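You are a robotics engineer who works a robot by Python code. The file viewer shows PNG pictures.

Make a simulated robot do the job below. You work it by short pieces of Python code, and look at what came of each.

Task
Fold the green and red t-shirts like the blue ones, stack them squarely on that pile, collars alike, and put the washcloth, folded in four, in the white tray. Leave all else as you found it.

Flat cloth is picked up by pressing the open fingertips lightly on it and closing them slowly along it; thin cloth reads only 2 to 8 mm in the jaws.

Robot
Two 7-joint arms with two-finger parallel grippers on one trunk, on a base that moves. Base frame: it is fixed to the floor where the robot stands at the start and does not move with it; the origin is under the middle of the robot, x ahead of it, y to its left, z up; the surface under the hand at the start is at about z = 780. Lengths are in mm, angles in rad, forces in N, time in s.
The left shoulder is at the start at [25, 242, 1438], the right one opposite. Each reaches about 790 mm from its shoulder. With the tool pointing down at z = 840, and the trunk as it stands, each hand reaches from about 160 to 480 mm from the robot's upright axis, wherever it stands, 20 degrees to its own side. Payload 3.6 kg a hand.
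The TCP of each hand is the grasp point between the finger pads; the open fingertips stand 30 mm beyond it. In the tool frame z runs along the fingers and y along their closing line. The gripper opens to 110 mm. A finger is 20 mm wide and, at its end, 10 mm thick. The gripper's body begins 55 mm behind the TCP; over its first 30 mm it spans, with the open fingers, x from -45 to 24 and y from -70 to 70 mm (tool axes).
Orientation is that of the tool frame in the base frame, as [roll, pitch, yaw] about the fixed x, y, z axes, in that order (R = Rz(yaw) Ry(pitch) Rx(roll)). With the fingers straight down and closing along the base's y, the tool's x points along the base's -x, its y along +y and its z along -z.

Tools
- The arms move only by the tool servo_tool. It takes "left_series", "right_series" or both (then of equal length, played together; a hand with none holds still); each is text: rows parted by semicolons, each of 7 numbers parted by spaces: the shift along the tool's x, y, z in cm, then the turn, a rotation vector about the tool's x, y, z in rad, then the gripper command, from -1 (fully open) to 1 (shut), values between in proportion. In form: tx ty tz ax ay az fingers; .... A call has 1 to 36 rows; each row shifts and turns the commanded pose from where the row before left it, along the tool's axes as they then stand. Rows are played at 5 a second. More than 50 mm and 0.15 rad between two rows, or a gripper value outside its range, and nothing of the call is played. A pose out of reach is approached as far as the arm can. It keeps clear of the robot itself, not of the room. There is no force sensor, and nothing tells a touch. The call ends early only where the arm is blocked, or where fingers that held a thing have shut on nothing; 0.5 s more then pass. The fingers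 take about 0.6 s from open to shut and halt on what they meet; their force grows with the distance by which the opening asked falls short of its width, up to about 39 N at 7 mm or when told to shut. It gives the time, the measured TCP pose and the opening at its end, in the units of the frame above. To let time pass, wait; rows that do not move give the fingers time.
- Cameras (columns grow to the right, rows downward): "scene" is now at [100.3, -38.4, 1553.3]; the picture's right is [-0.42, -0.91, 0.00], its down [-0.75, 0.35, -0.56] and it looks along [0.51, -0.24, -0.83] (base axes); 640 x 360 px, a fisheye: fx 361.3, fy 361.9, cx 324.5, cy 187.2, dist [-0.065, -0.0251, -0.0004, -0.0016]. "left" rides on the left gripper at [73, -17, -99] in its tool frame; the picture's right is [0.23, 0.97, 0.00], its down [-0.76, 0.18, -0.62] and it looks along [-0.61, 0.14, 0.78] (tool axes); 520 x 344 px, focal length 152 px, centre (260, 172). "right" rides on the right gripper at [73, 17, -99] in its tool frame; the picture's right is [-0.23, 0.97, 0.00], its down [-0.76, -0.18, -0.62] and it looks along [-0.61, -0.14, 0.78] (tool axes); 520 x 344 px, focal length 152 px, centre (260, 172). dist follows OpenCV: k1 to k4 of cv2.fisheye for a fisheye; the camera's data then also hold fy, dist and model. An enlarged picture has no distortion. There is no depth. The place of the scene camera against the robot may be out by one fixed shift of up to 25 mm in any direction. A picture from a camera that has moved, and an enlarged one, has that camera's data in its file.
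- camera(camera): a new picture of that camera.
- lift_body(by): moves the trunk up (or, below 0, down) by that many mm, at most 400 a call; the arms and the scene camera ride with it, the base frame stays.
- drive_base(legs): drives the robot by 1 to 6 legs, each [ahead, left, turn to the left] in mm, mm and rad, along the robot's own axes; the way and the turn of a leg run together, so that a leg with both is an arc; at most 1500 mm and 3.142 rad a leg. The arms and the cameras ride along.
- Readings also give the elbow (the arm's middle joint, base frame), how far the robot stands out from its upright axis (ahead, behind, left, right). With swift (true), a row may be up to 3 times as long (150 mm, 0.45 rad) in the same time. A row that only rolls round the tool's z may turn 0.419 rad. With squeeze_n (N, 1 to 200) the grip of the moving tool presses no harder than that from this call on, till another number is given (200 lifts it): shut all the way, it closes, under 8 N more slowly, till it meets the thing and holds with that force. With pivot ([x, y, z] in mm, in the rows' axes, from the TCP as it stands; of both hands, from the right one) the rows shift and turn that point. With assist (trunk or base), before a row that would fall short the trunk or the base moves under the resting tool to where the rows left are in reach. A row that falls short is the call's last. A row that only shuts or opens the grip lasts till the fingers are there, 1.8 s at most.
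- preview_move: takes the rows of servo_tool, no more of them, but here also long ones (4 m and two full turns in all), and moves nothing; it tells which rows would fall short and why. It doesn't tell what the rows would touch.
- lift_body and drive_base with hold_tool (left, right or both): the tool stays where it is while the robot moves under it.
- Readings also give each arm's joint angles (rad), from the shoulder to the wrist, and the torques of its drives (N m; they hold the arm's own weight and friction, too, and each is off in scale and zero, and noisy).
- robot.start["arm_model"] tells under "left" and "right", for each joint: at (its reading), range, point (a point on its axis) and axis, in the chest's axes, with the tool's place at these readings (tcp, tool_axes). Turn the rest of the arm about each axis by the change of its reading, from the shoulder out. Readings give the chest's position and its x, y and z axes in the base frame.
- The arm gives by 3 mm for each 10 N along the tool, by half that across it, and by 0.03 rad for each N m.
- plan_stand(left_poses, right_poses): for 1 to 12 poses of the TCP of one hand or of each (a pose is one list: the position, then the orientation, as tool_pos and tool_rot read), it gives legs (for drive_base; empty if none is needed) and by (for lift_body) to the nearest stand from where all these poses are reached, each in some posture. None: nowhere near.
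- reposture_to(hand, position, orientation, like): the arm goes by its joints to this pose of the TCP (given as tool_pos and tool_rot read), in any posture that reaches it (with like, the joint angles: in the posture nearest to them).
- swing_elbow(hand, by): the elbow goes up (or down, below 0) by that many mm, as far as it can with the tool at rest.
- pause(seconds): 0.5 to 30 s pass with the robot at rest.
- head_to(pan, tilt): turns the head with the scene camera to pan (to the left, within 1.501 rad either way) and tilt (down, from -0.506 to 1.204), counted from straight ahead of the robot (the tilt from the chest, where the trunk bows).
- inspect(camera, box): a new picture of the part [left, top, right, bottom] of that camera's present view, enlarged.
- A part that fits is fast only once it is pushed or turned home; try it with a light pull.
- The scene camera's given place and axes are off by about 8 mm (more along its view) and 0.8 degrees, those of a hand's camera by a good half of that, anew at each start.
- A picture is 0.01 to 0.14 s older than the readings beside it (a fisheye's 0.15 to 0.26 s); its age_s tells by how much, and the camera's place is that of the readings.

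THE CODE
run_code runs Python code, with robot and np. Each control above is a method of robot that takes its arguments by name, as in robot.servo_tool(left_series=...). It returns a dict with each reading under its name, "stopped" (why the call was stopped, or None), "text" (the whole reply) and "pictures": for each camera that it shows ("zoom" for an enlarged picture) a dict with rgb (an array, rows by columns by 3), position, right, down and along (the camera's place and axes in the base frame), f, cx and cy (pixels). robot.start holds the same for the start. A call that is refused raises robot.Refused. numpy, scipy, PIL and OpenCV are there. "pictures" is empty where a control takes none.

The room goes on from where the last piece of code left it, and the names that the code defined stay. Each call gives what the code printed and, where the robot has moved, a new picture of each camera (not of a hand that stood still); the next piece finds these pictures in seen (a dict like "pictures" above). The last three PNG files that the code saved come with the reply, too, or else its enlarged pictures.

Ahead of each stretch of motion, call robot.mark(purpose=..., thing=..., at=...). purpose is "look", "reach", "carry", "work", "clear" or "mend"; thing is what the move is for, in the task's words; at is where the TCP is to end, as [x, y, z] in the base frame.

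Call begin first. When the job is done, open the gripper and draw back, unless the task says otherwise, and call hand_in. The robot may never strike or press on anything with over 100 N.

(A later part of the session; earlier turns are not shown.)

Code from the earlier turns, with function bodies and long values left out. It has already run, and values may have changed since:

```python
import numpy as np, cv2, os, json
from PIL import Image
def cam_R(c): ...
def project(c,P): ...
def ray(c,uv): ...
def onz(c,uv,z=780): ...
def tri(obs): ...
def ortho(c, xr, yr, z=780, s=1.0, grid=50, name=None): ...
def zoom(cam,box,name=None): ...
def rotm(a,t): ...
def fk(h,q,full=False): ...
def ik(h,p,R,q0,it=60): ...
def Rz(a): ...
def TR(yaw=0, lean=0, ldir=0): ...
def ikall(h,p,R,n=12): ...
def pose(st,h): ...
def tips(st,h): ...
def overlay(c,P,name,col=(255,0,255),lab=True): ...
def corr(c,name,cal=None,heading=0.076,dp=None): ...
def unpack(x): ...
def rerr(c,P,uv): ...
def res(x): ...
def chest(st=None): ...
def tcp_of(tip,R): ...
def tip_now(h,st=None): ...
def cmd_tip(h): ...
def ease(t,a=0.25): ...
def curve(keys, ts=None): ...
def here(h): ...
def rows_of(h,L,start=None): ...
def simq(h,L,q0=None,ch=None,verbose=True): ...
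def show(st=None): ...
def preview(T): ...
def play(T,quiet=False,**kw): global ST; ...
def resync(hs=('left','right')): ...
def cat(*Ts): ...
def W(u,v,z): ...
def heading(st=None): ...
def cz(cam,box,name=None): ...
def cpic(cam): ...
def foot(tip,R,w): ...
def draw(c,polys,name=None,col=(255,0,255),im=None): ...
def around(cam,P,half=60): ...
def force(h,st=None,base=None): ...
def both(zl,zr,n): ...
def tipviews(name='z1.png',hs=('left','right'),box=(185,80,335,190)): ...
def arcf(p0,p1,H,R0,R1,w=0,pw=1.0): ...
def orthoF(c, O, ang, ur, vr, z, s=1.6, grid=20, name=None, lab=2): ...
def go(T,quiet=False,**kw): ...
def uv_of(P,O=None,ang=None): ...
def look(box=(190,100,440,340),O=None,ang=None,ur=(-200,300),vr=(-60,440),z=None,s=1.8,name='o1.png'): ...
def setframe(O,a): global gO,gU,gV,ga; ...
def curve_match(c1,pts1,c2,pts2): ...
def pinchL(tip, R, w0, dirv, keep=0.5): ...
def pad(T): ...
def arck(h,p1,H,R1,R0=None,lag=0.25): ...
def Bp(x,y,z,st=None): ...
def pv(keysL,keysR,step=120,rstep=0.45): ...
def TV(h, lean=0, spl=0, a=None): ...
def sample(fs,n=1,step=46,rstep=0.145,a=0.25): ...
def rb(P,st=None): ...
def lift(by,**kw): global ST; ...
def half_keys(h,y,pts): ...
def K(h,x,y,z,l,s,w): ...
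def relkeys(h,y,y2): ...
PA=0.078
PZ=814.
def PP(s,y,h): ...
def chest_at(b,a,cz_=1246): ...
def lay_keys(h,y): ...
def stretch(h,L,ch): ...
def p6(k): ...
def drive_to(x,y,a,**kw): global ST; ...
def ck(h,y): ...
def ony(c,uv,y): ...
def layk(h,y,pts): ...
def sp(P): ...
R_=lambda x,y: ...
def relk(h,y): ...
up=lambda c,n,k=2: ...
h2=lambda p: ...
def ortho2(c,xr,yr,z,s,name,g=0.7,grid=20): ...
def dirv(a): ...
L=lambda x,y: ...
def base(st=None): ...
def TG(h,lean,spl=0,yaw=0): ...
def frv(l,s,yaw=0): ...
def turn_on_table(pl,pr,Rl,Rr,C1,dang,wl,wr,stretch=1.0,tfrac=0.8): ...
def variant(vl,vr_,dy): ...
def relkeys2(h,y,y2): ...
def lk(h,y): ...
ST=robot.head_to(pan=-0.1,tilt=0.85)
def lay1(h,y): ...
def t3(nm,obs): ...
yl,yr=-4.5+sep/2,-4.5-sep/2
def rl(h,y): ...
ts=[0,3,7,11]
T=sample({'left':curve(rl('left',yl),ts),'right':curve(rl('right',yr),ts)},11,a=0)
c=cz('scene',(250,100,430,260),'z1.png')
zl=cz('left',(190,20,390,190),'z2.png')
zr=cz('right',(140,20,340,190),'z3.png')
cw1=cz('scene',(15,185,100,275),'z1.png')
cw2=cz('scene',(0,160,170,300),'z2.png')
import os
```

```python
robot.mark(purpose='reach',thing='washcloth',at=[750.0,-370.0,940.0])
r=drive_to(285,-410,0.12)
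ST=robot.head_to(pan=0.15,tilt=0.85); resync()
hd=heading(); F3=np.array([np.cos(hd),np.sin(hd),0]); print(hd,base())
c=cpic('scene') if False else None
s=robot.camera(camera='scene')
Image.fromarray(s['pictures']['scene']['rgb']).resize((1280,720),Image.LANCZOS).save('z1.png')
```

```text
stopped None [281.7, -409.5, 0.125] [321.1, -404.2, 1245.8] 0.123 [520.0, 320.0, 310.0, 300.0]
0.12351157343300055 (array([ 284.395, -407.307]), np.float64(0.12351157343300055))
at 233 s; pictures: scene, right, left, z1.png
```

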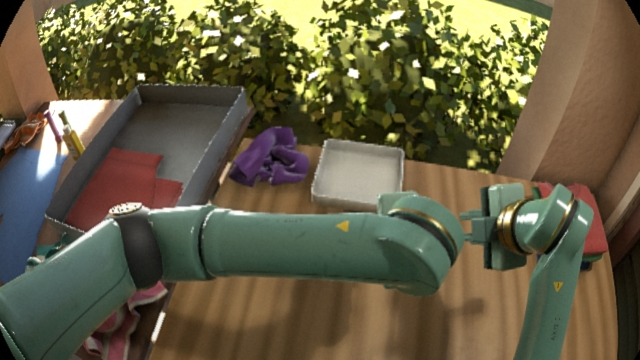

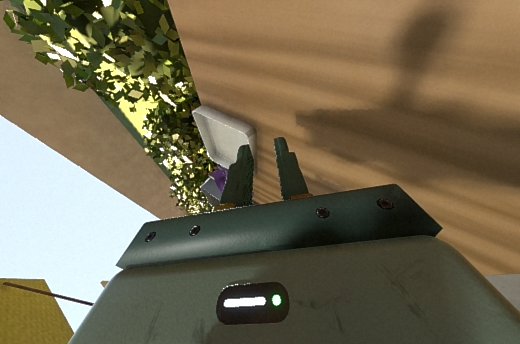

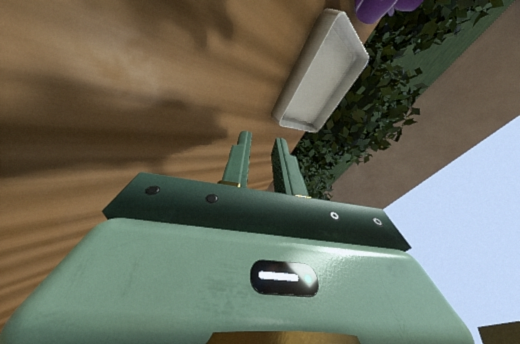

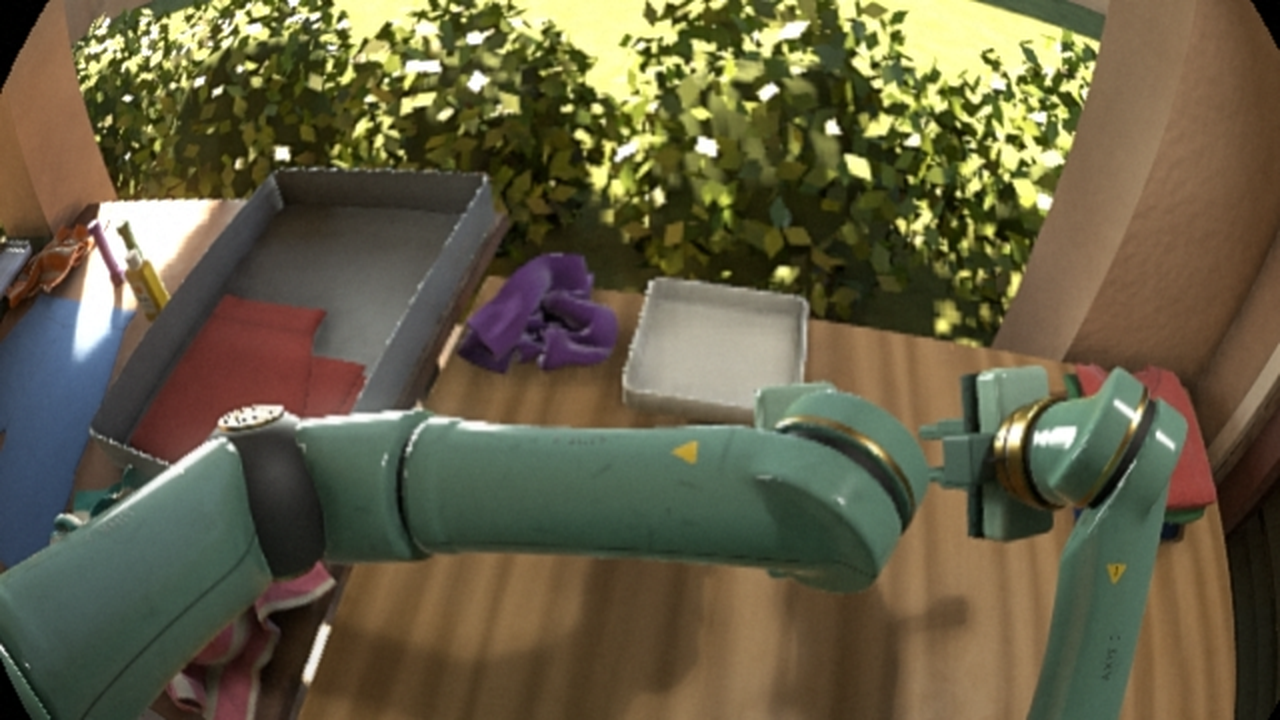

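```python
cw3=cz('scene',(220,112,320,200),'z1.png')
cw4=cz('scene',(220,140,280,200),'z2.png')
ct=cz('scene',(295,120,420,230),'z3.png')
```

```text
at 233 s; pictures: z1.png, z2.png, z3.png
```

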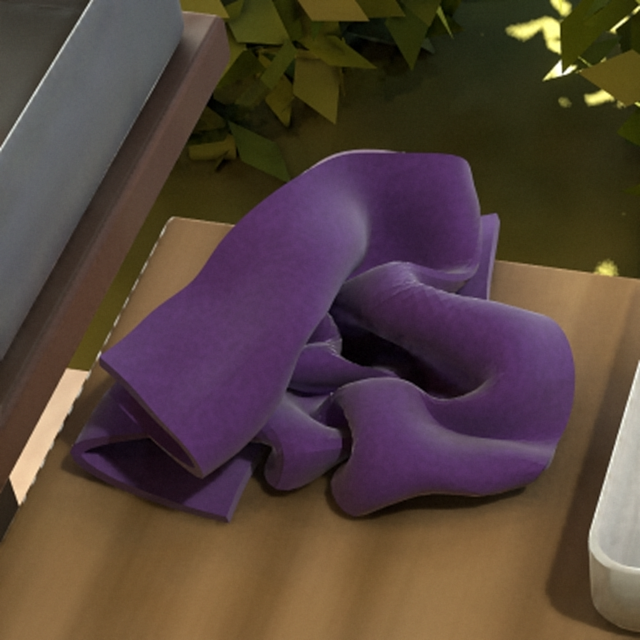

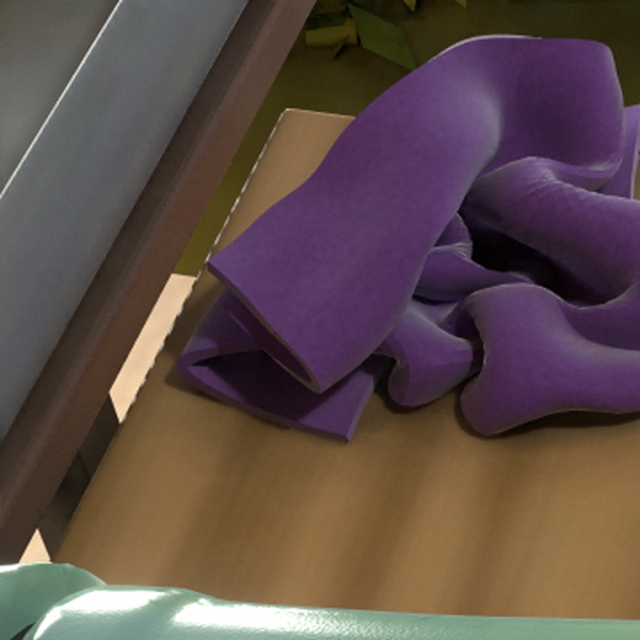

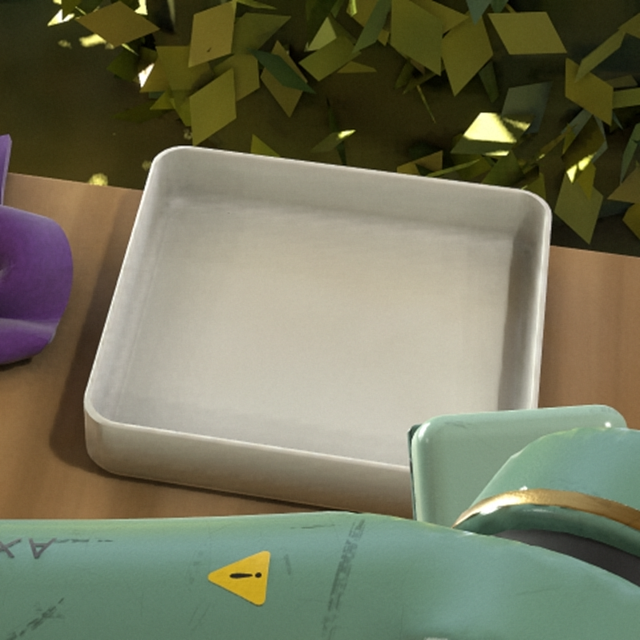

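```python
def t4(nm,obs):
    P,res=tri(obs); print(nm,P.round(1),np.round(res,1)); return P
wA=t4('A',[(cw1,(176,367)),(cw3,(101,358))])
wF=t4('fold1',[(cw1,(277,401)),(cw3,(200,475))])
wB=t4('B',[(cw1,(318,412)),(cw3,(228,520))])
wG=t4('fold2',[(cw1,(197,417)),(cw3,(72,455))])
wC=t4('C',[(cw1,(476,188)),(cw3,(497,214))])
wT=t4('top',[(cw1,(432,173)),(cw3,(460,156))])
print('B on table',onz(cw3,(228,520),782),onz(cw1,(318,412),782))
print('table corner',onz(cw3,(171,217),779.5),onz(cw3,(0,540),779.5),onz(cw3,(640,279),779.5))
t4('bin bottom corner',[(cw1,(269,157)),(cw3,(181,38))])
t4('left table corner',[(cw1,(301,139)),(cw3,(221,18))])
t4('left table corner low',[(cw1,(321,154)),(cw3,(227,50))])
t4('trayFL',[(cw2,(453,216)),(ct,(163,151))]); t4('trayFR',[(cw2,(591,190)),(ct,(545,198))])
for uv in [(163,151),(545,198),(87,413)]: print(onz(ct,uv,815).round())
print(onz(ct,(100,468),780).round(),onz(ct,(400,513),780).round())
```

```text
A [918.9 -20.5 819.4] [1.2 1.2]
fold1 [899.4 -61.  790.8] [0.9 0.9]
B [899.9 -67.7 768.7] [1.3 1.3]
fold2 [905.5  -7.1 781. ] [2.2 2.2]
C [1076.7 -109.6  771.7] [1.1 1.1]
top [1076.2  -96.   797.5] [0.6 0.6]
B on table [888.429 -75.127 782.   ] [891.779 -79.681 782.   ]
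table corner [1031.387   10.542  779.5  ] [860.882  -1.074 779.5  ] [1045.968 -178.947  779.5  ]
bin bottom corner [1155.3   63.8  768.5] [2.2 2.2]
left table corner [1180.7   57.1  761.2] [1.4 1.4]
left table corner low [1183.2   58.8  740.4] [0.9 1. ]
trayFL [1049.2 -196.3  807.3] [2.4 2.4]
trayFR [1069.5 -370.4  796.6] [1.9 1.9]
[1037. -200.  815.]
[1052. -370.  815.]
[ 881. -211.  815.]
[ 881. -215.  780.] [ 891. -338.  780.]
at 233 s; pictures: none, as the robot has not moved
```

```python
cb5=cz('scene',(150,70,290,215),'z1.png')
```

```text
at 233 s; pictures: z1.png
```

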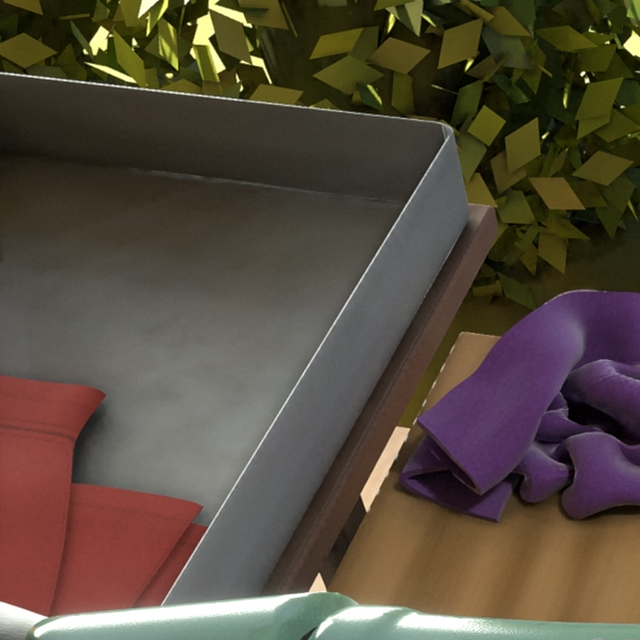

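```python
t4('rim corner',[(cw1,(190,94)),(cb5,(450,127))])
for z in (845,860):
    print(z,[onz(cb5,uv,z).round() for uv in [(450,135),(300,380),(162,603)]],[onz(cw1,uv,z).round() for uv in [(190,100),(0,395)]])
print([onz(cb5,uv,780).round() for uv in [(468,218),(262,592)]])
print(cw3['position'],cw1['position'])
A0=onz(cw3,(101,358),830); print(A0,onz(cw1,(176,367),830))
def TA(az,lean,roll):
    # left hand: fingers point along azimuth az, leaning; closing plane vertical, then rolled about the fingers
    R=TV('left',lean,0,az); return R@Rz(roll)
R=TA(0.05,1.0,0.3); print(R.round(2))
```

```text
rim corner [1162.8   66.9  837.2] [1.3 1.3]
845 [array([1142.,   55.,  845.]), array([906.,  38., 845.]), array([751.,  27., 845.])] [array([1147.,   55.,  845.]), array([904.,  41., 845.])]
860 [array([1122.,   43.,  860.]), array([893.,  26., 860.]), array([743.,  15., 860.])] [array([1127.,   34.,  860.]), array([891.,  20., 860.])]
[array([1140.,   54.,  780.]), array([810.,  27., 780.])]
[ 453.255 -358.688 1359.03 ] [ 472.891 -659.52  1358.929]
[908.317 -28.145 830.   ] [911.517 -31.393 830.   ]
[[ 0.11  0.53  0.84]
 [ 0.96 -0.27  0.04]
 [ 0.25  0.8  -0.54]]
at 233 s; pictures: none, as the robot has not moved
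```

```python
RA=TA(0.0,1.05,0.5)
gA=np.array([918.,-42.,820.])
pre=gA-85*RA[:,2]
print(pre,cmd_tip('left'))
keys=[here('left'),(np.array([785.,-200.,915.]),TA(0.1,0.85,0.25),26),(pre,RA,30)]
T=sample({'left':curve(keys)},9)
print(len(T['left']),preview(T))
robot.mark(purpose='reach',thing='washcloth',at=[float(v) for v in tcp_of(pre,RA)])
r=go(T)
print(ST['left_elbow'])
wl1=cz('left',(200,70,380,200),'z1.png')
cw5=cz('scene',(220,112,320,200),'z2.png')
```

```text
[844.269 -42.    862.294] [ 759.751 -374.379  915.228]
11 every row is in reach
left tip [844.5 -41.9 861.9] cmd [844.3 -42.  862.3] w 30.7 q [1.14, 0.942, -1.744, 1.635, -0.096, -0.705, -0.066] tq [11.19, 5.27, 6.33, 1.76, -0.51, -0.44, 0.06]
right tip [ 802.3 -491.6  914.2] cmd [ 802.1 -491.7  914.1] w 21.8 q [0.272, -0.066, -0.087, 2.04, 2.646, 1.979, 0.796] tq [6.53, -1.27, -0.3, 5.75, 0.29, -0.24, -0.02]
[456.1, 95.0, 1134.2]
at 236 s; pictures: scene, left, z1.png, z2.png
```

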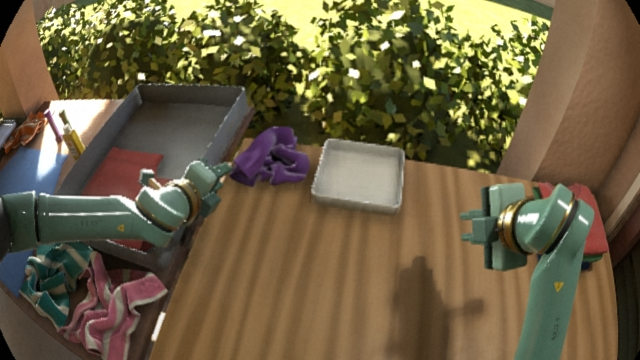

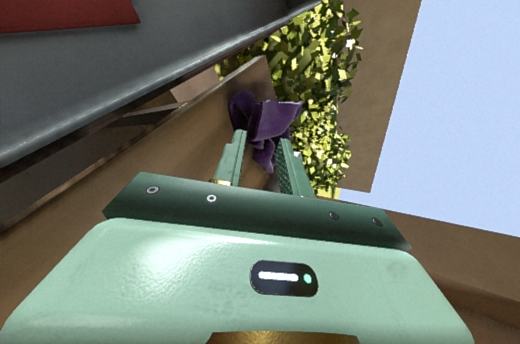

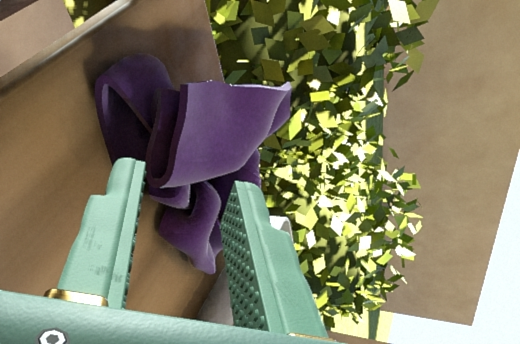

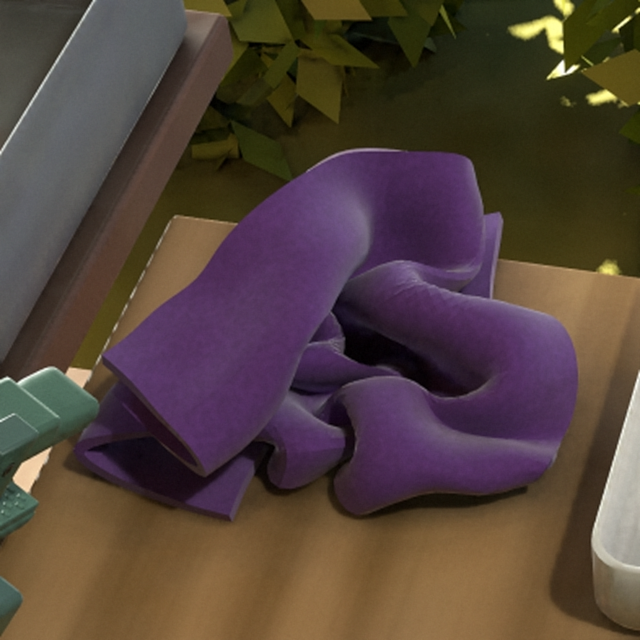

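```python
wl2=cz('left',(222,82,312,142),'z1.png')
cw6=cz('scene',(222,150,267,195),'z2.png')
A1_=t4('A',[(wl1,(184,85)),(cw5,(103,357))])
F1_=t4('fold1',[(wl1,(163,187)),(cw5,(202,474))])
G1_=t4('fold2',[(wl1,(101,88)),(cw5,(75,453))])
```

```text
A [913.1 -25.6 826.8] [1.6 1.6]
fold1 [889.6 -69.7 809.3] [4.4 4.4]
fold2 [895.8 -15.7 792.1] [0.7 0.7]
at 236 s; pictures: z1.png, z2.png
```

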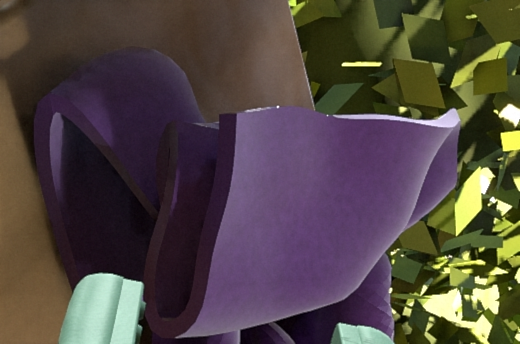

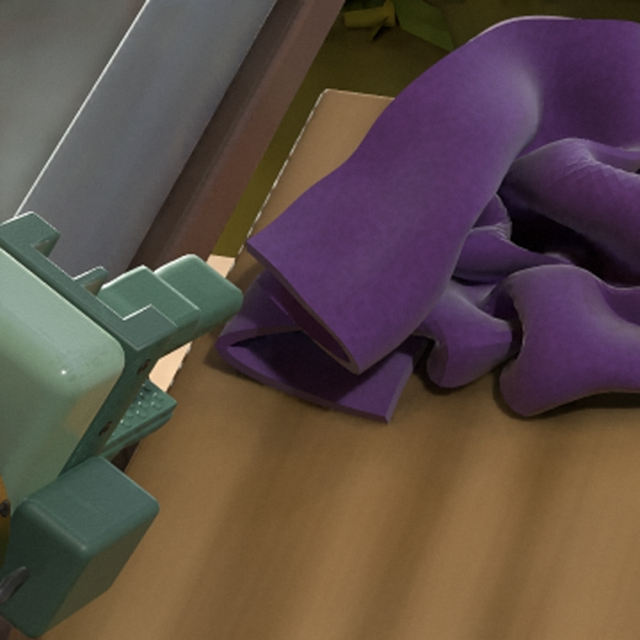

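```python
tipL=np.array(ST['left_tool_pos'])+30*RA[:,2]
def tl(P): return ((P-tipL)@RA).round(1)
pts={}
for nm,a_,b_ in [('A top',(237,113),(248,240)),('A under',(220,113),(247,246)),("A'",(174,123),(268,293)),('fold1',(170,338),(355,372)),('edge far',(330,115),(352,158)),('far top',(456,110),(500,28))]:
    pts[nm]=t4(nm,[(wl2,a_),(cw6,b_)]); print('   tool',tl(pts[nm]))
# where the model puts the fingers in the hand picture
def fing(tip,R,w,L=35):
    out=[]
    for s in(-1,1):
        out.append(np.array([tip+R@np.array([10,s*y,z]) for y,z in((w/2,-L),(w/2,0),(w/2+10,0),(w/2+10,-L))]))
        out.append(np.array([tip+R@np.array([x,s*y,0]) for x,y in((-10,w/2),(10,w/2),(10,w/2+10),(-10,w/2+10))]))
    return out
im=draw(wl1,fing(tipL,RA,ST['left_width']))
Image.fromarray(im).resize((1040,688),Image.LANCZOS).save('o1.png')
```

```text
A top [913.7 -25.8 828.6] [2.1 2.1]
   tool [16.7 -2.8 76.5]
A under [913.5 -24.9 825. ] [1.5 1.5]
   tool [15.9 -6.  78.2]
A' [914.5 -27.5 807.6] [4.5 4.5]
   tool [  6.7 -17.6  87.7]
fold1 [889.5 -69.3 807.1] [3.2 3.2]
   tool [-36.2  -8.9  66.2]
edge far [956.3 -42.5 828.9] [1.8 1.8]
   tool [ 12.3  24.  113.4]
far top [1022.4  -68.3  836.9] [3.2 3.2]
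   tool [  8.8  71.3 166.7]
at 236 s; pictures: o1.png
```

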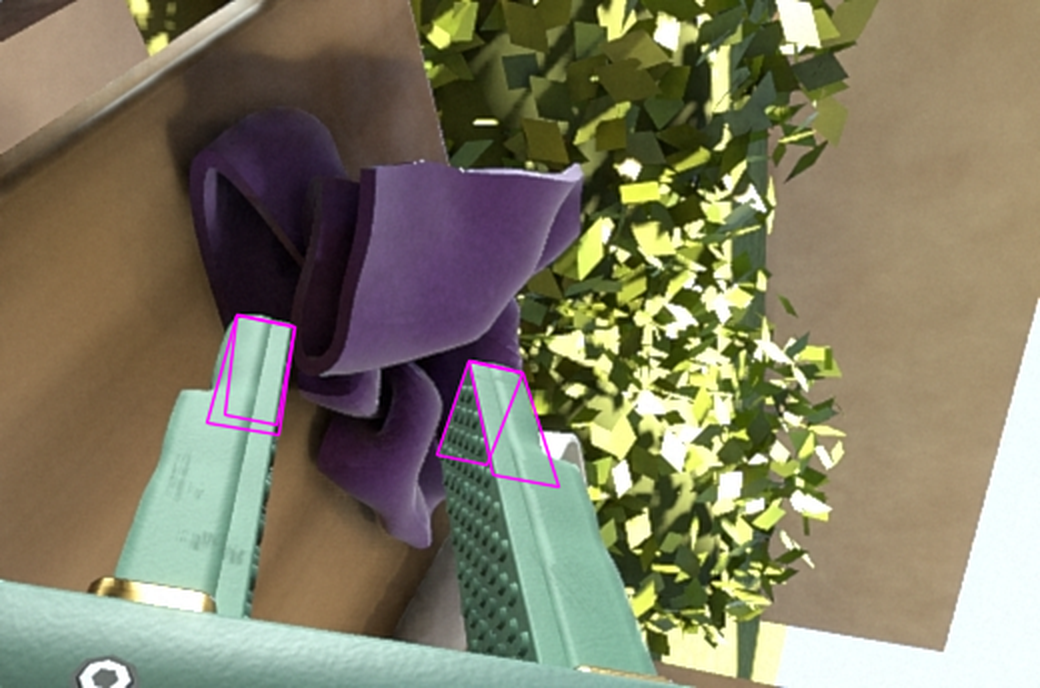

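```python
tipL=cmd_tip('left')
def TP(x,y,z): return tipL+RA@np.array([x,y,z],float)
keys=[here('left'),(TP(2,4.5,60),RA,30),(TP(2,6,76),RA,30),(TP(2,13,94),RA,30)]
T=sample({'left':curve(keys,[0,3,4.5,6.5])},7,a=0.15)
robot.mark(purpose='reach',thing='washcloth',at=[float(v) for v in tcp_of(keys[-1][0],RA)])
r=go(T)
wl3=cz('left',(210,90,330,170),'z1.png')
cw7=cz('scene',(215,140,275,200),'z2.png')
```

```text
left tip [932.5 -45.6 826.5] cmd [932.  -46.5 826.2] w 30.7 q [1.133, 0.641, -1.707, 1.107, -0.18, -0.435, -0.084] tq [14.19, 3.46, 5.61, 0.33, -0.41, -0.31, 0.05]
right tip [ 802.1 -491.5  914.2] cmd [ 802.1 -491.7  914.1] w 21.8 q [0.272, -0.066, -0.087, 2.04, 2.646, 1.979, 0.796] tq [6.55, -1.2, -0.24, 5.96, 0.2, -0.3, -0.01]
at 238 s; pictures: scene, left, z1.png, z2.png
```

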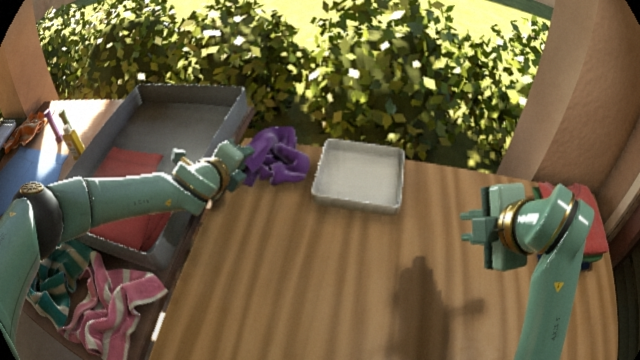

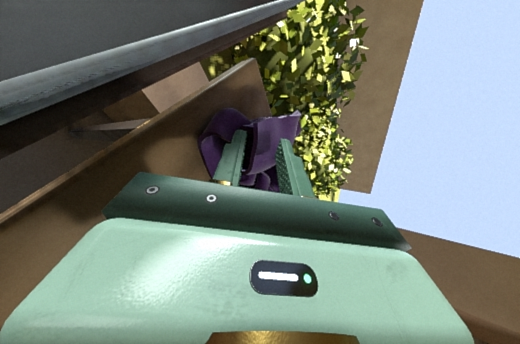

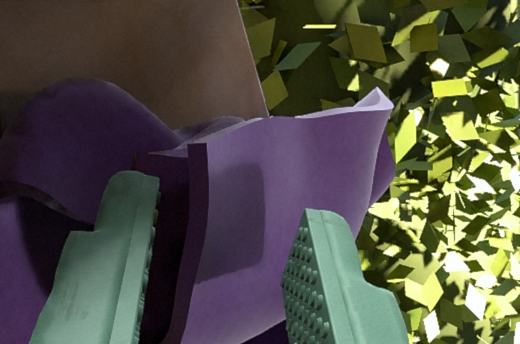

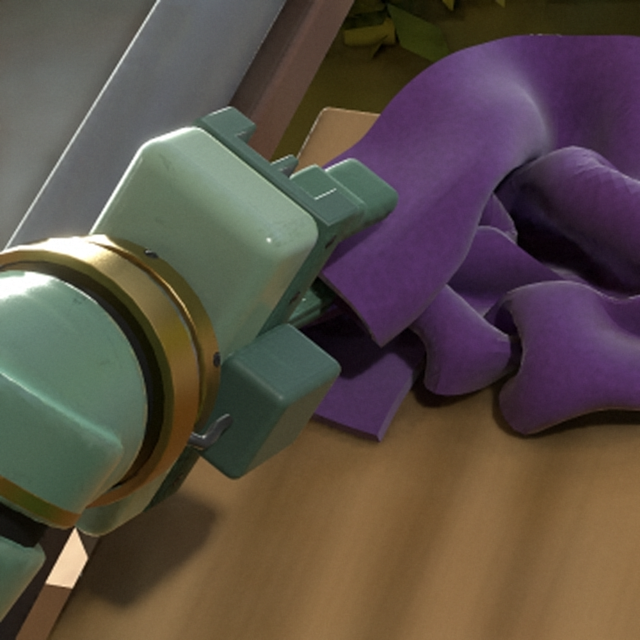

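```python
tipN=np.array(ST['left_tool_pos'])+30*RA[:,2]
def tn(P): return ((P-tipN)@RA).round(1)
# edge line from two views: intersect the hand camera's rays with the plane through the head camera and the edge in its picture
n_=np.cross(ray(cw7,(325,275)),ray(cw7,(381,345))); p0=np.array(cw7['position'])
for uv in [(198,143),(197,210),(190,270),(176,335)]:
    d=ray(wl3,uv); o=np.array(wl3['position']); t=((p0-o)@n_)/(d@n_); print(uv,tn(o+t*d))
d=ray(wl3,(198,143)); o=np.array(wl3['position'])
for t in (110,120,130,140,150): print(t,tn(o+t*d))
for uv in [(262,165),(258,268),(210,160),(200,280)]:
    d=ray(wl3,uv); print(uv,[tn(o+t*d) for t in (135,150)])
```

```text
(198, 143) [18.3 -9.2  2.2]
(197, 210) [ 7.6 -7.  -6.2]
(190, 270) [ -3.1  -6.2 -12.4]
(176, 335) [-16.4  -6.5 -17.9]
110 [ 29.9 -10.8 -27.3]
120 [ 26.2 -10.3 -18. ]
130 [22.6 -9.8 -8.7]
140 [18.9 -9.3  0.6]
150 [15.3 -8.7  9.9]
(262, 165) [array([19.8,  3.6, -5.8]), array([14.3,  5.9,  7.9])]
(258, 268) [array([  2.2,   7. , -15.2]), array([-5.3,  9.6, -2.5])]
(210, 160) [array([18.3, -6.6, -5.2]), array([12.6, -5.5,  8.6])]
(200, 280) [array([ -2.5,  -4.1, -16.3]), array([-10.6,  -2.7,  -3.8])]
at 238 s; pictures: none, as the robot has not moved
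```

```python
tipL=cmd_tip('left')
L=[(TP(0,4,4),RA,30),(TP(-1,7,10),RA,30),(TP(-1,6,11),RA,22),(TP(-1,3,11),RA,14),(TP(-1,0,11),RA,6),(TP(-1,-1,11),RA,0),(TP(-1,-1,11),RA,0)]
robot.mark(purpose='reach',thing='washcloth',at=[float(v) for v in tcp_of(L[-1][0],RA)])
r=go({'left':L})
wl3=cz('left',(210,90,330,170),'z1.png')
cw7=cz('scene',(215,125,290,200),'z2.png')
```

```text
left tip [941.4 -46.8 820. ] cmd [940.8 -46.9 819.6] w 4.4 q [1.11, 0.595, -1.674, 1.023, -0.234, -0.393, -0.073] tq [14.65, 3.29, 5.06, 0.64, -0.26, -0.44, 0.02]
right tip [ 802.2 -491.6  914.1] cmd [ 802.1 -491.7  914.1] w 21.8 q [0.272, -0.066, -0.087, 2.04, 2.646, 1.979, 0.796] tq [6.68, -1.02, -0.16, 5.83, 0.27, -0.28, 0.01]
at 239 s; pictures: scene, left, z1.png, z2.png
```

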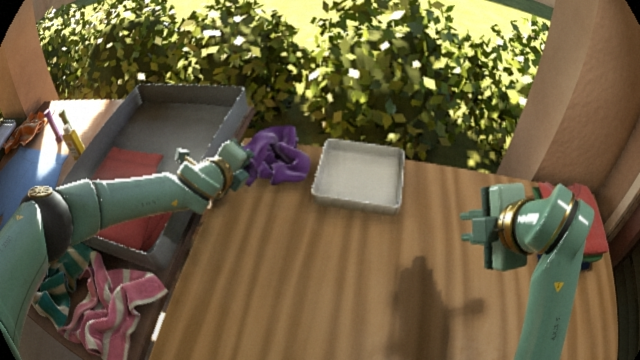

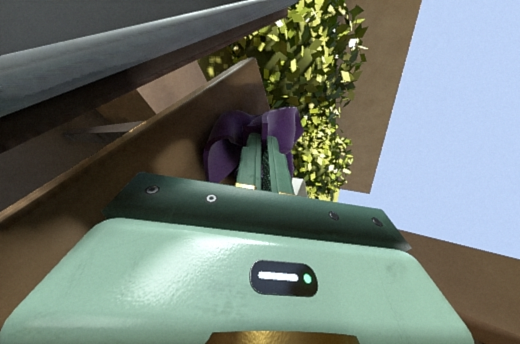

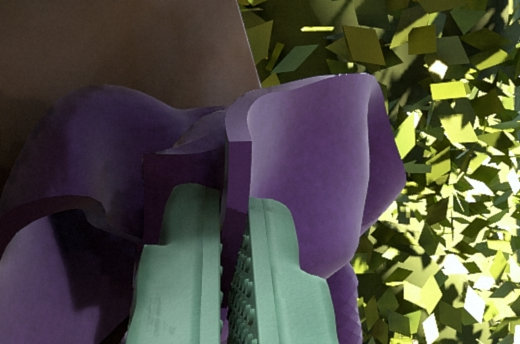

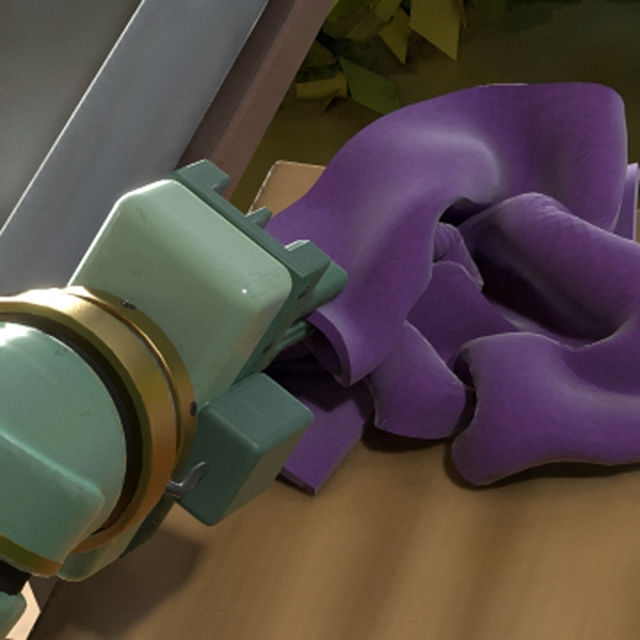

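```python
pe=Bp(450,130,1125); print(pe)
keys=[here('left'),(np.array([905.,-52.,880.]),TA(0.0,1.0,0.42),0),(np.array([830.,-85.,1000.]),TA(0.03,0.95,0.25),0),(np.array([760.,-150.,1090.]),TA(0.08,0.95,0.1),0),(pe,TA(hd,0.95,0.0),0)]
T=sample({'left':curve(keys)},14)
print(len(T['left']),preview(T))
robot.mark(purpose='carry',thing='washcloth',at=[float(v) for v in tcp_of(pe,keys[-1][1])])
r=go(T)
print(ST['left_elbow'])
cw8=cz('scene',(150,40,400,300),'z1.png')
wl4=cz('left',(100,0,380,200),'z2.png')
```

```text
[ 715.285 -222.679 1125.   ]
14 every row is in reach
left tip [ 716.2 -223.2 1125.5] cmd [ 715.3 -222.7 1125. ] w 3.0 q [1.852, 0.672, -1.7, 2.508, 1.445, -2.103, 0.963] tq [10.68, 0.9, 5.96, -1.03, -0.82, -0.57, 0.07]
right tip [ 802.1 -491.6  914.1] cmd [ 802.1 -491.7  914.1] w 21.8 q [0.271, -0.068, -0.086, 2.039, 2.646, 1.974, 0.796] tq [6.88, -0.76, 0.2, 5.84, 0.26, -0.29, 0.01]
[546.1, 42.0, 1288.2]
at 243 s; pictures: scene, left, z1.png, z2.png
```

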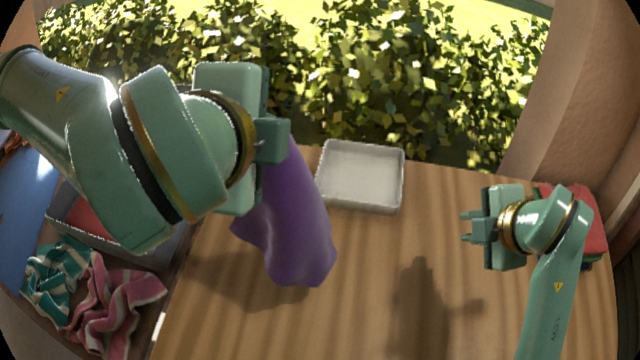

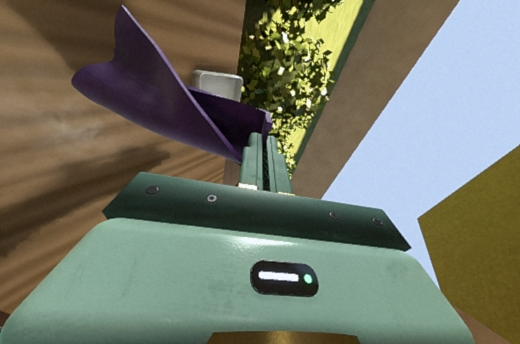

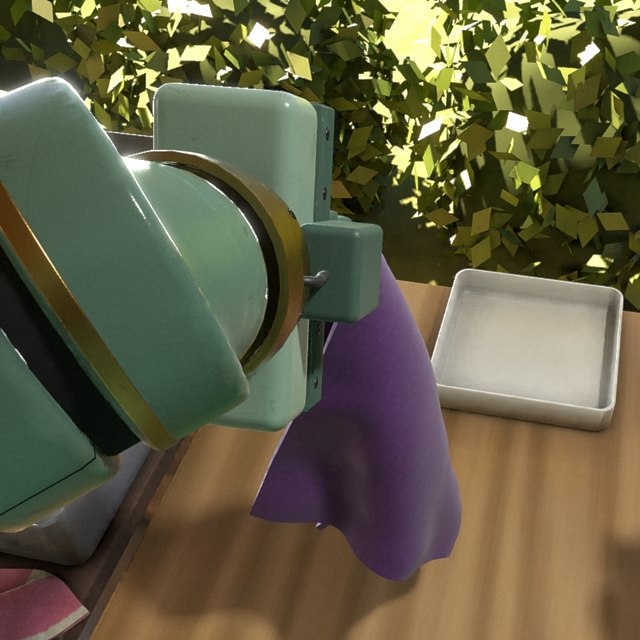

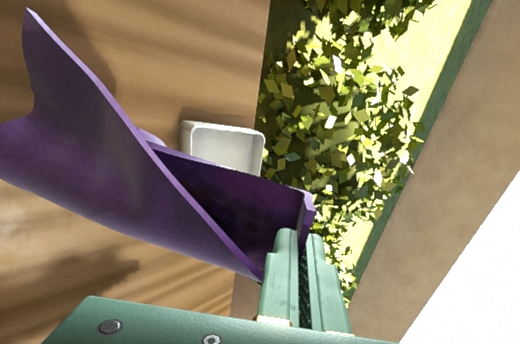

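```python
cw9=cz('scene',(215,170,355,300),'z1.png')
wl5=cz('left',(50,0,290,160),'z2.png')
wr5=cz('right',(100,60,380,280),'z3.png')
B_=t4('B',[(cw8,(250,513)),(wl4,(28,10))]); print(rb(B_), np.linalg.norm(B_-cmd_tip('left')))
```

```text
B [ 676.5 -154.5  906.4] [11.8 11.8]
[420.1 202.2] 232.26771146264895
at 247 s; pictures: z1.png, z2.png, z3.png
```

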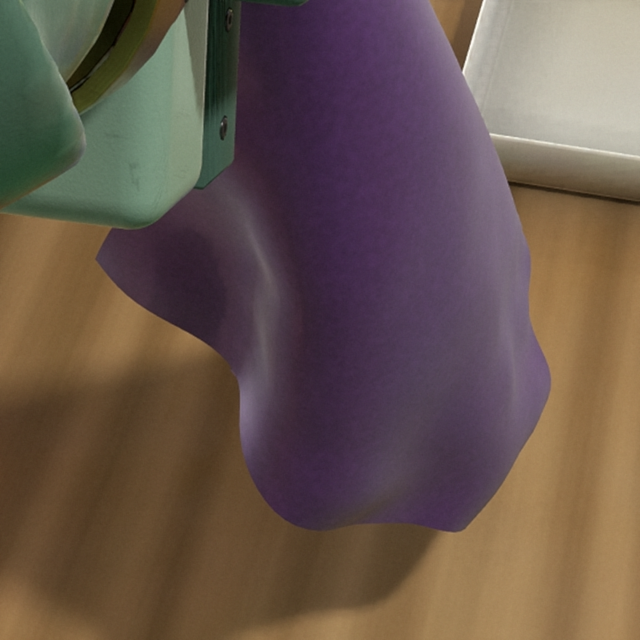

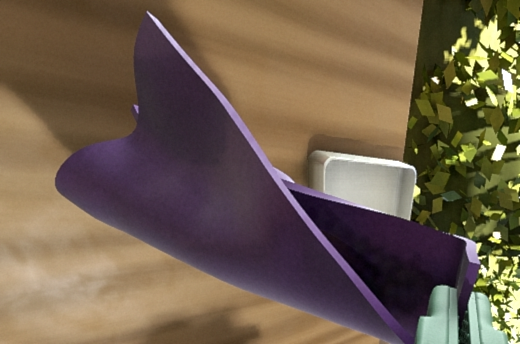

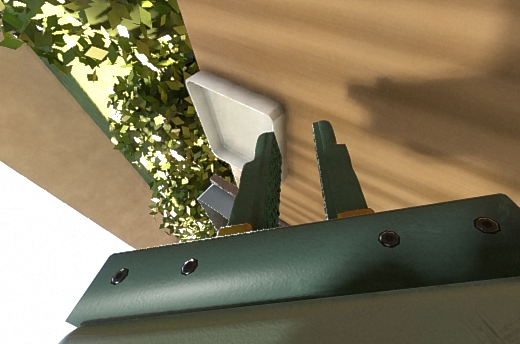

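```python
B_=t4('B',[(cw9,(97,260)),(wl5,(148,12))]); print(rb(B_), np.linalg.norm(B_-cmd_tip('left')))
cw9=cz('scene',(215,170,355,300),'z1.png')
wl5=cz('left',(50,0,290,160),'z2.png')
```

```text
B [ 683.6 -156.4  956.4] [2.3 2.3]
[426.9 199.4] 183.8723571483408
at 248 s; pictures: z1.png, z2.png
```

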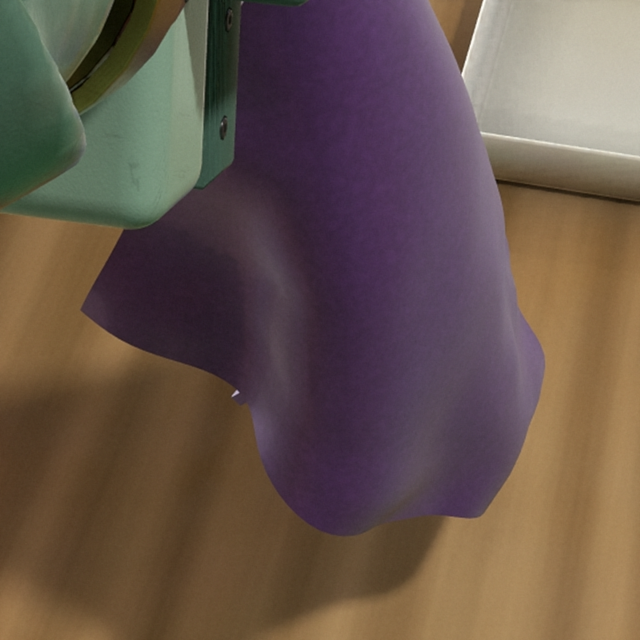

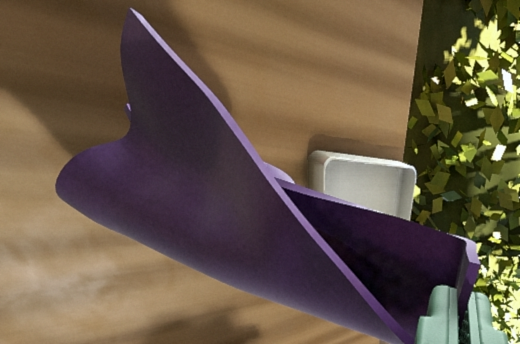

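```python
B_=t4('B',[(cw9,(82,308)),(wl5,(131,8))]); print(rb(B_), np.linalg.norm(B_-cmd_tip('left')))
t4('tip',[(cw9,(232,395)),(wl5,(127,104))])
print(wl5['position'],cw9['position'])
import time; time.sleep(2.5)
cw9=cz('scene',(215,170,355,300),'z1.png')
wl5=cz('left',(50,0,290,160),'z2.png')
```

```text
B [ 677.2 -155.   944.6] [2.6 2.6]
[420.7 201.6] 196.3800236448816
tip [ 684.5 -196.2  896.7] [2.7 2.7]
[ 593.474 -168.322 1188.065] [ 453.154 -358.587 1359.33 ]
at 248 s; pictures: z1.png, z2.png
```

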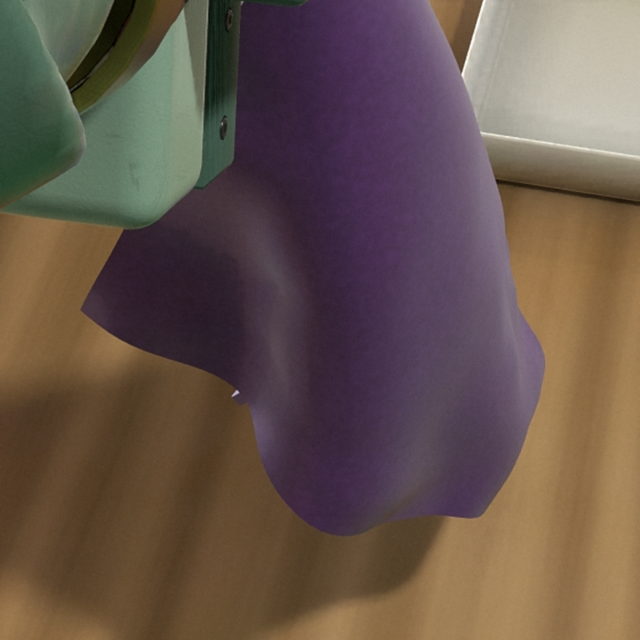

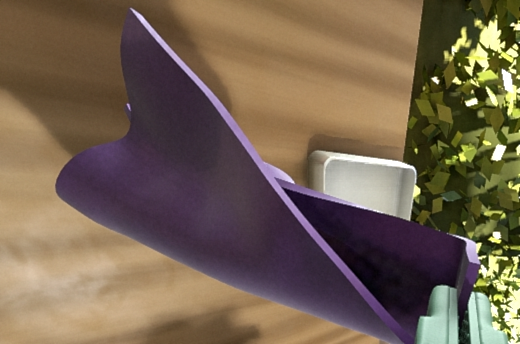

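```python
t4('bottom',[(cw9,(335,535)),(wl5,(58,190))])
print([j['range'] for j in robot.start['arm_model']['left']['joints']] if 'joints' in robot.start['arm_model']['left'] else robot.start['arm_model']['left'].keys())
for dth,lean,x,y,z in [(1.57,0.3,480,60,1120),(1.57,0.5,480,90,1120),(1.57,0.0,480,40,1120),(1.9,0.3,480,60,1120),(1.9,0.0,480,60,1120),(1.3,0.6,500,90,1120),(1.57,0.3,520,100,1120)]:
    Re=TV('left',lean,0,hd+dth)
    T=sample({'left':curve([here('left'),(Bp(x,y,z),Re,0)])},12)
    print((dth,lean,x,y,z),len(T['left']),preview(T)[:160]); simq('left',T['left'])
```

```text
bottom [ 647.1 -246.5  893.2] [2.3 2.3]
dict_keys(['at', 'range', 'point', 'axis', 'slides', 'tcp', 'tool_axes'])
(1.57, 0.3, 480, 60, 1120) 16 every row is in reach
left worst 4.7 min [ 1.9   0.11 -1.91  1.39  1.46 -2.16  0.99] max [ 2.12  0.65 -1.74  2.48  2.63 -2.05  1.86] end [ 2.11  0.11 -1.91  1.39  2.63 -2.05  1.86]
(1.57, 0.5, 480, 90, 1120) 15 every row is in reach
left worst 4.6 min [ 1.9   0.04 -2.04  1.38  1.46 -2.21  1.  ] max [ 2.16  0.65 -1.75  2.48  2.7  -2.08  1.89] end [ 2.16  0.04 -2.04  1.38  2.7  -2.16  1.89]
(1.57, 0.0, 480, 40, 1120) 17 every row is in reach
left worst 4.8 min [ 1.9   0.27 -1.74  1.5   1.46 -2.1   0.99] max [ 2.04  0.65 -1.72  2.48  2.49 -1.86  1.78] end [ 2.01  0.27 -1.73  1.5   2.49 -1.86  1.78]
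(1.9, 0.3, 480, 60, 1120) 19 every row is in reach
left worst 5.2 min [ 1.9   0.07 -1.99  1.29  1.46 -2.17  0.99] max [ 2.15  0.65 -1.75  2.48  2.77 -2.04  2.08] end [ 2.13  0.07 -1.99  1.29  2.77 -2.04  2.08]
(1.9, 0.0, 480, 60, 1120) 19 every row is in reach
left worst 5.2 min [ 1.9   0.31 -1.78  1.54  1.46 -2.11  0.99] max [ 2.08  0.65 -1.75  2.48  2.5  -1.81  2.06] end [ 2.05  0.32 -1.78  1.54  2.5  -1.81  2.06]
(1.3, 0.6, 500, 90, 1120) 13 every row is in reach
left worst 4.0 min [ 1.89  0.02 -2.    1.41  1.46 -2.21  1.  ] max [ 2.12  0.65 -1.74  2.48  2.54 -2.08  1.73] end [ 2.12  0.02 -2.    1.41  2.54 -2.21  1.73]
(1.57, 0.3, 520, 100, 1120) 16 every row is in reach
left worst 4.5 min [ 1.9   0.17 -1.9   1.29  1.46 -2.15  0.99] max [ 2.08  0.65 -1.74  2.48  2.58 -2.07  1.74] end [ 2.06  0.17 -1.9   1.29  2.58 -2.1   1.74]
at 248 s; pictures: scene
```

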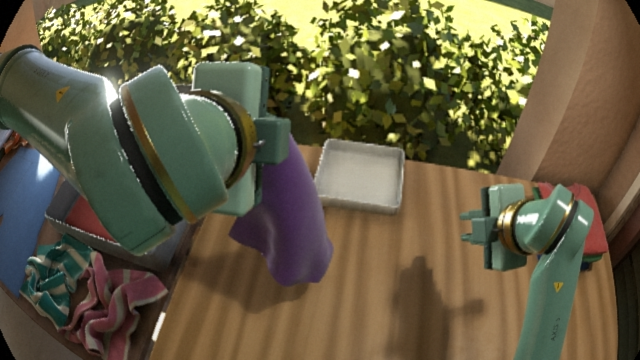

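```python
Re=TV('left',0.3,0,hd+1.75); pe=Bp(500,70,1095)
T=sample({'left':curve([here('left'),(pe,Re,0)])},18)
robot.mark(purpose='carry',thing='washcloth',at=[float(v) for v in tcp_of(pe,Re)])
r=go(T)
print(ST['left_elbow'])
time.sleep(2.8)
```

```text
left tip [ 771.9 -275.8 1094.9] cmd [ 772.1 -275.8 1095. ] w 3.0 q [2.039, 0.098, -1.934, 1.281, 2.623, -2.054, 1.95] tq [15.46, 2.15, 5.46, -2.86, -0.02, -0.23, 0.15]
right tip [ 802.1 -491.7  914.1] cmd [ 802.1 -491.7  914.1] w 21.8 q [0.272, -0.066, -0.087, 2.04, 2.646, 1.977, 0.796] tq [6.7, -0.81, -0.26, 5.69, 0.18, -0.26, -0.03]
[603.9, -120.0, 1346.1]
at 252 s; pictures: scene, left
```

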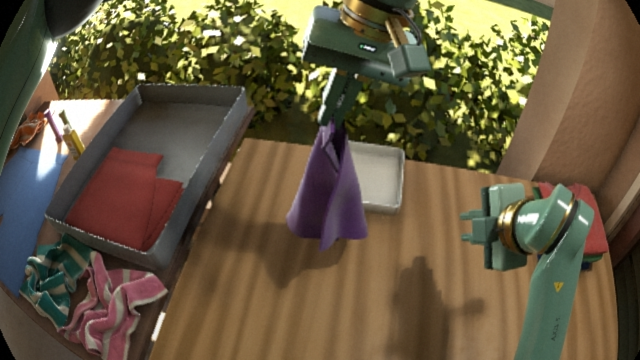

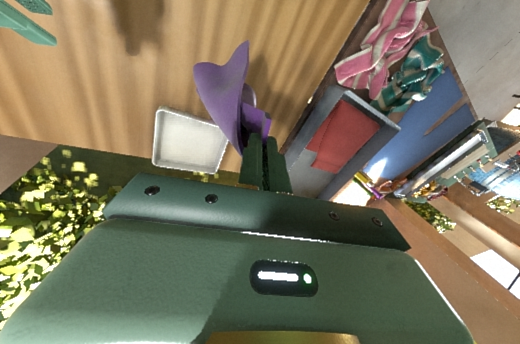

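```python
time.sleep(2.8)
cw10=cz('scene',(240,110,440,310),'z1.png')
wl6=cz('left',(100,0,400,200),'z2.png')
wr6=cz('right',(100,60,380,280),'z3.png')
```

```text
at 254 s; pictures: z1.png, z2.png, z3.png
```

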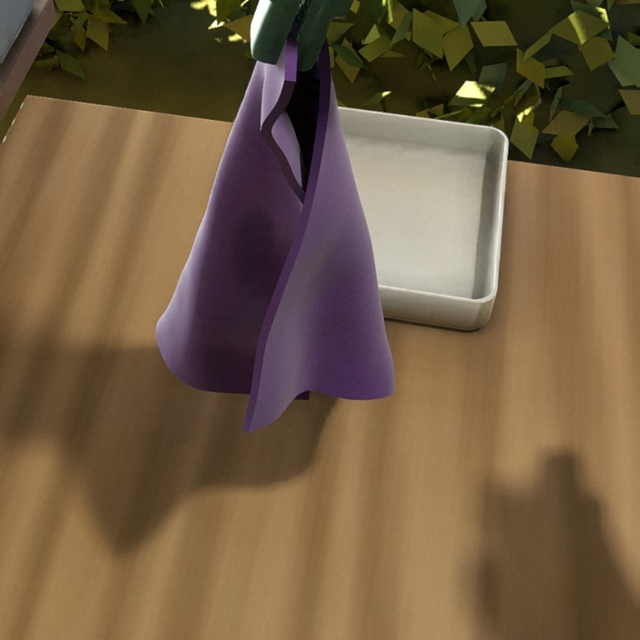

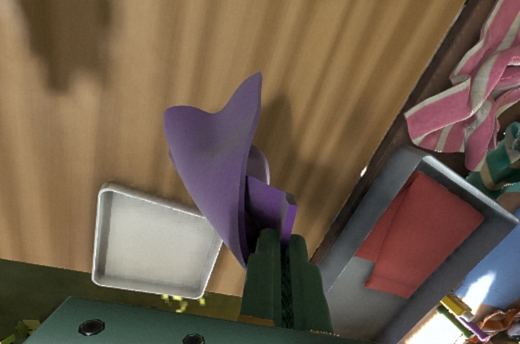

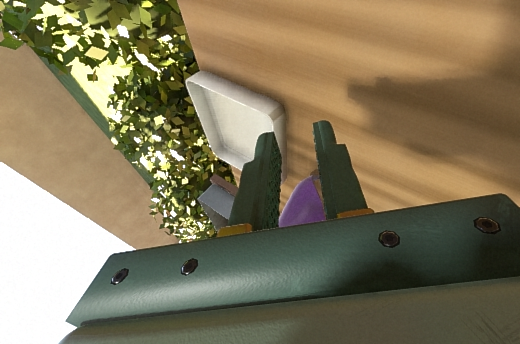

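```python
cw11=cz('scene',(295,170,385,260),'z1.png')
wl7=cz('left',(180,30,300,130),'z2.png')
B_=t4('B',[(cw10,(247,431)),(wl6,(260,72))]); print(rb(B_), np.linalg.norm(B_-cmd_tip('left')))
def curve3(c1,P1,c2,P2):
    # for each pixel of P1 (in c1), the point whose ray meets the polyline P2 in c2
    P2=np.array(P2,float); Q=np.vstack([np.linspace(P2[i],P2[i+1],40) for i in range(len(P2)-1)])
    out=[]
    for uv in P1:
        best=min(((lambda o:(o[1][0],tuple(o[0])))(tri([(c1,uv),(c2,q)])) for q in Q),key=lambda t:t[0]); out.append(np.array(best[1])); print(uv,np.round(best[1]),rb(best[1]),round(best[0],1))
    return out
print('BC'); bc=curve3(wl6,[(247,78),(232,98),(215,113)],cw10,[(247,431),(272,420),(292,400),(310,392),(335,397)])
```

```text
B [ 696.7 -280.   924.5] [1.5 1.5]
[424.6  75.4] 186.50416732951834
BC
(247, 78) [ 706. -291.  930.] [432.7  63.4] 0.1
(232, 98) [ 725. -294.  916.] [450.9  58. ] 0.1
(215, 113) [ 744. -300.  895.] [469.4  49.5] 0.0
at 254 s; pictures: z1.png, z2.png
```

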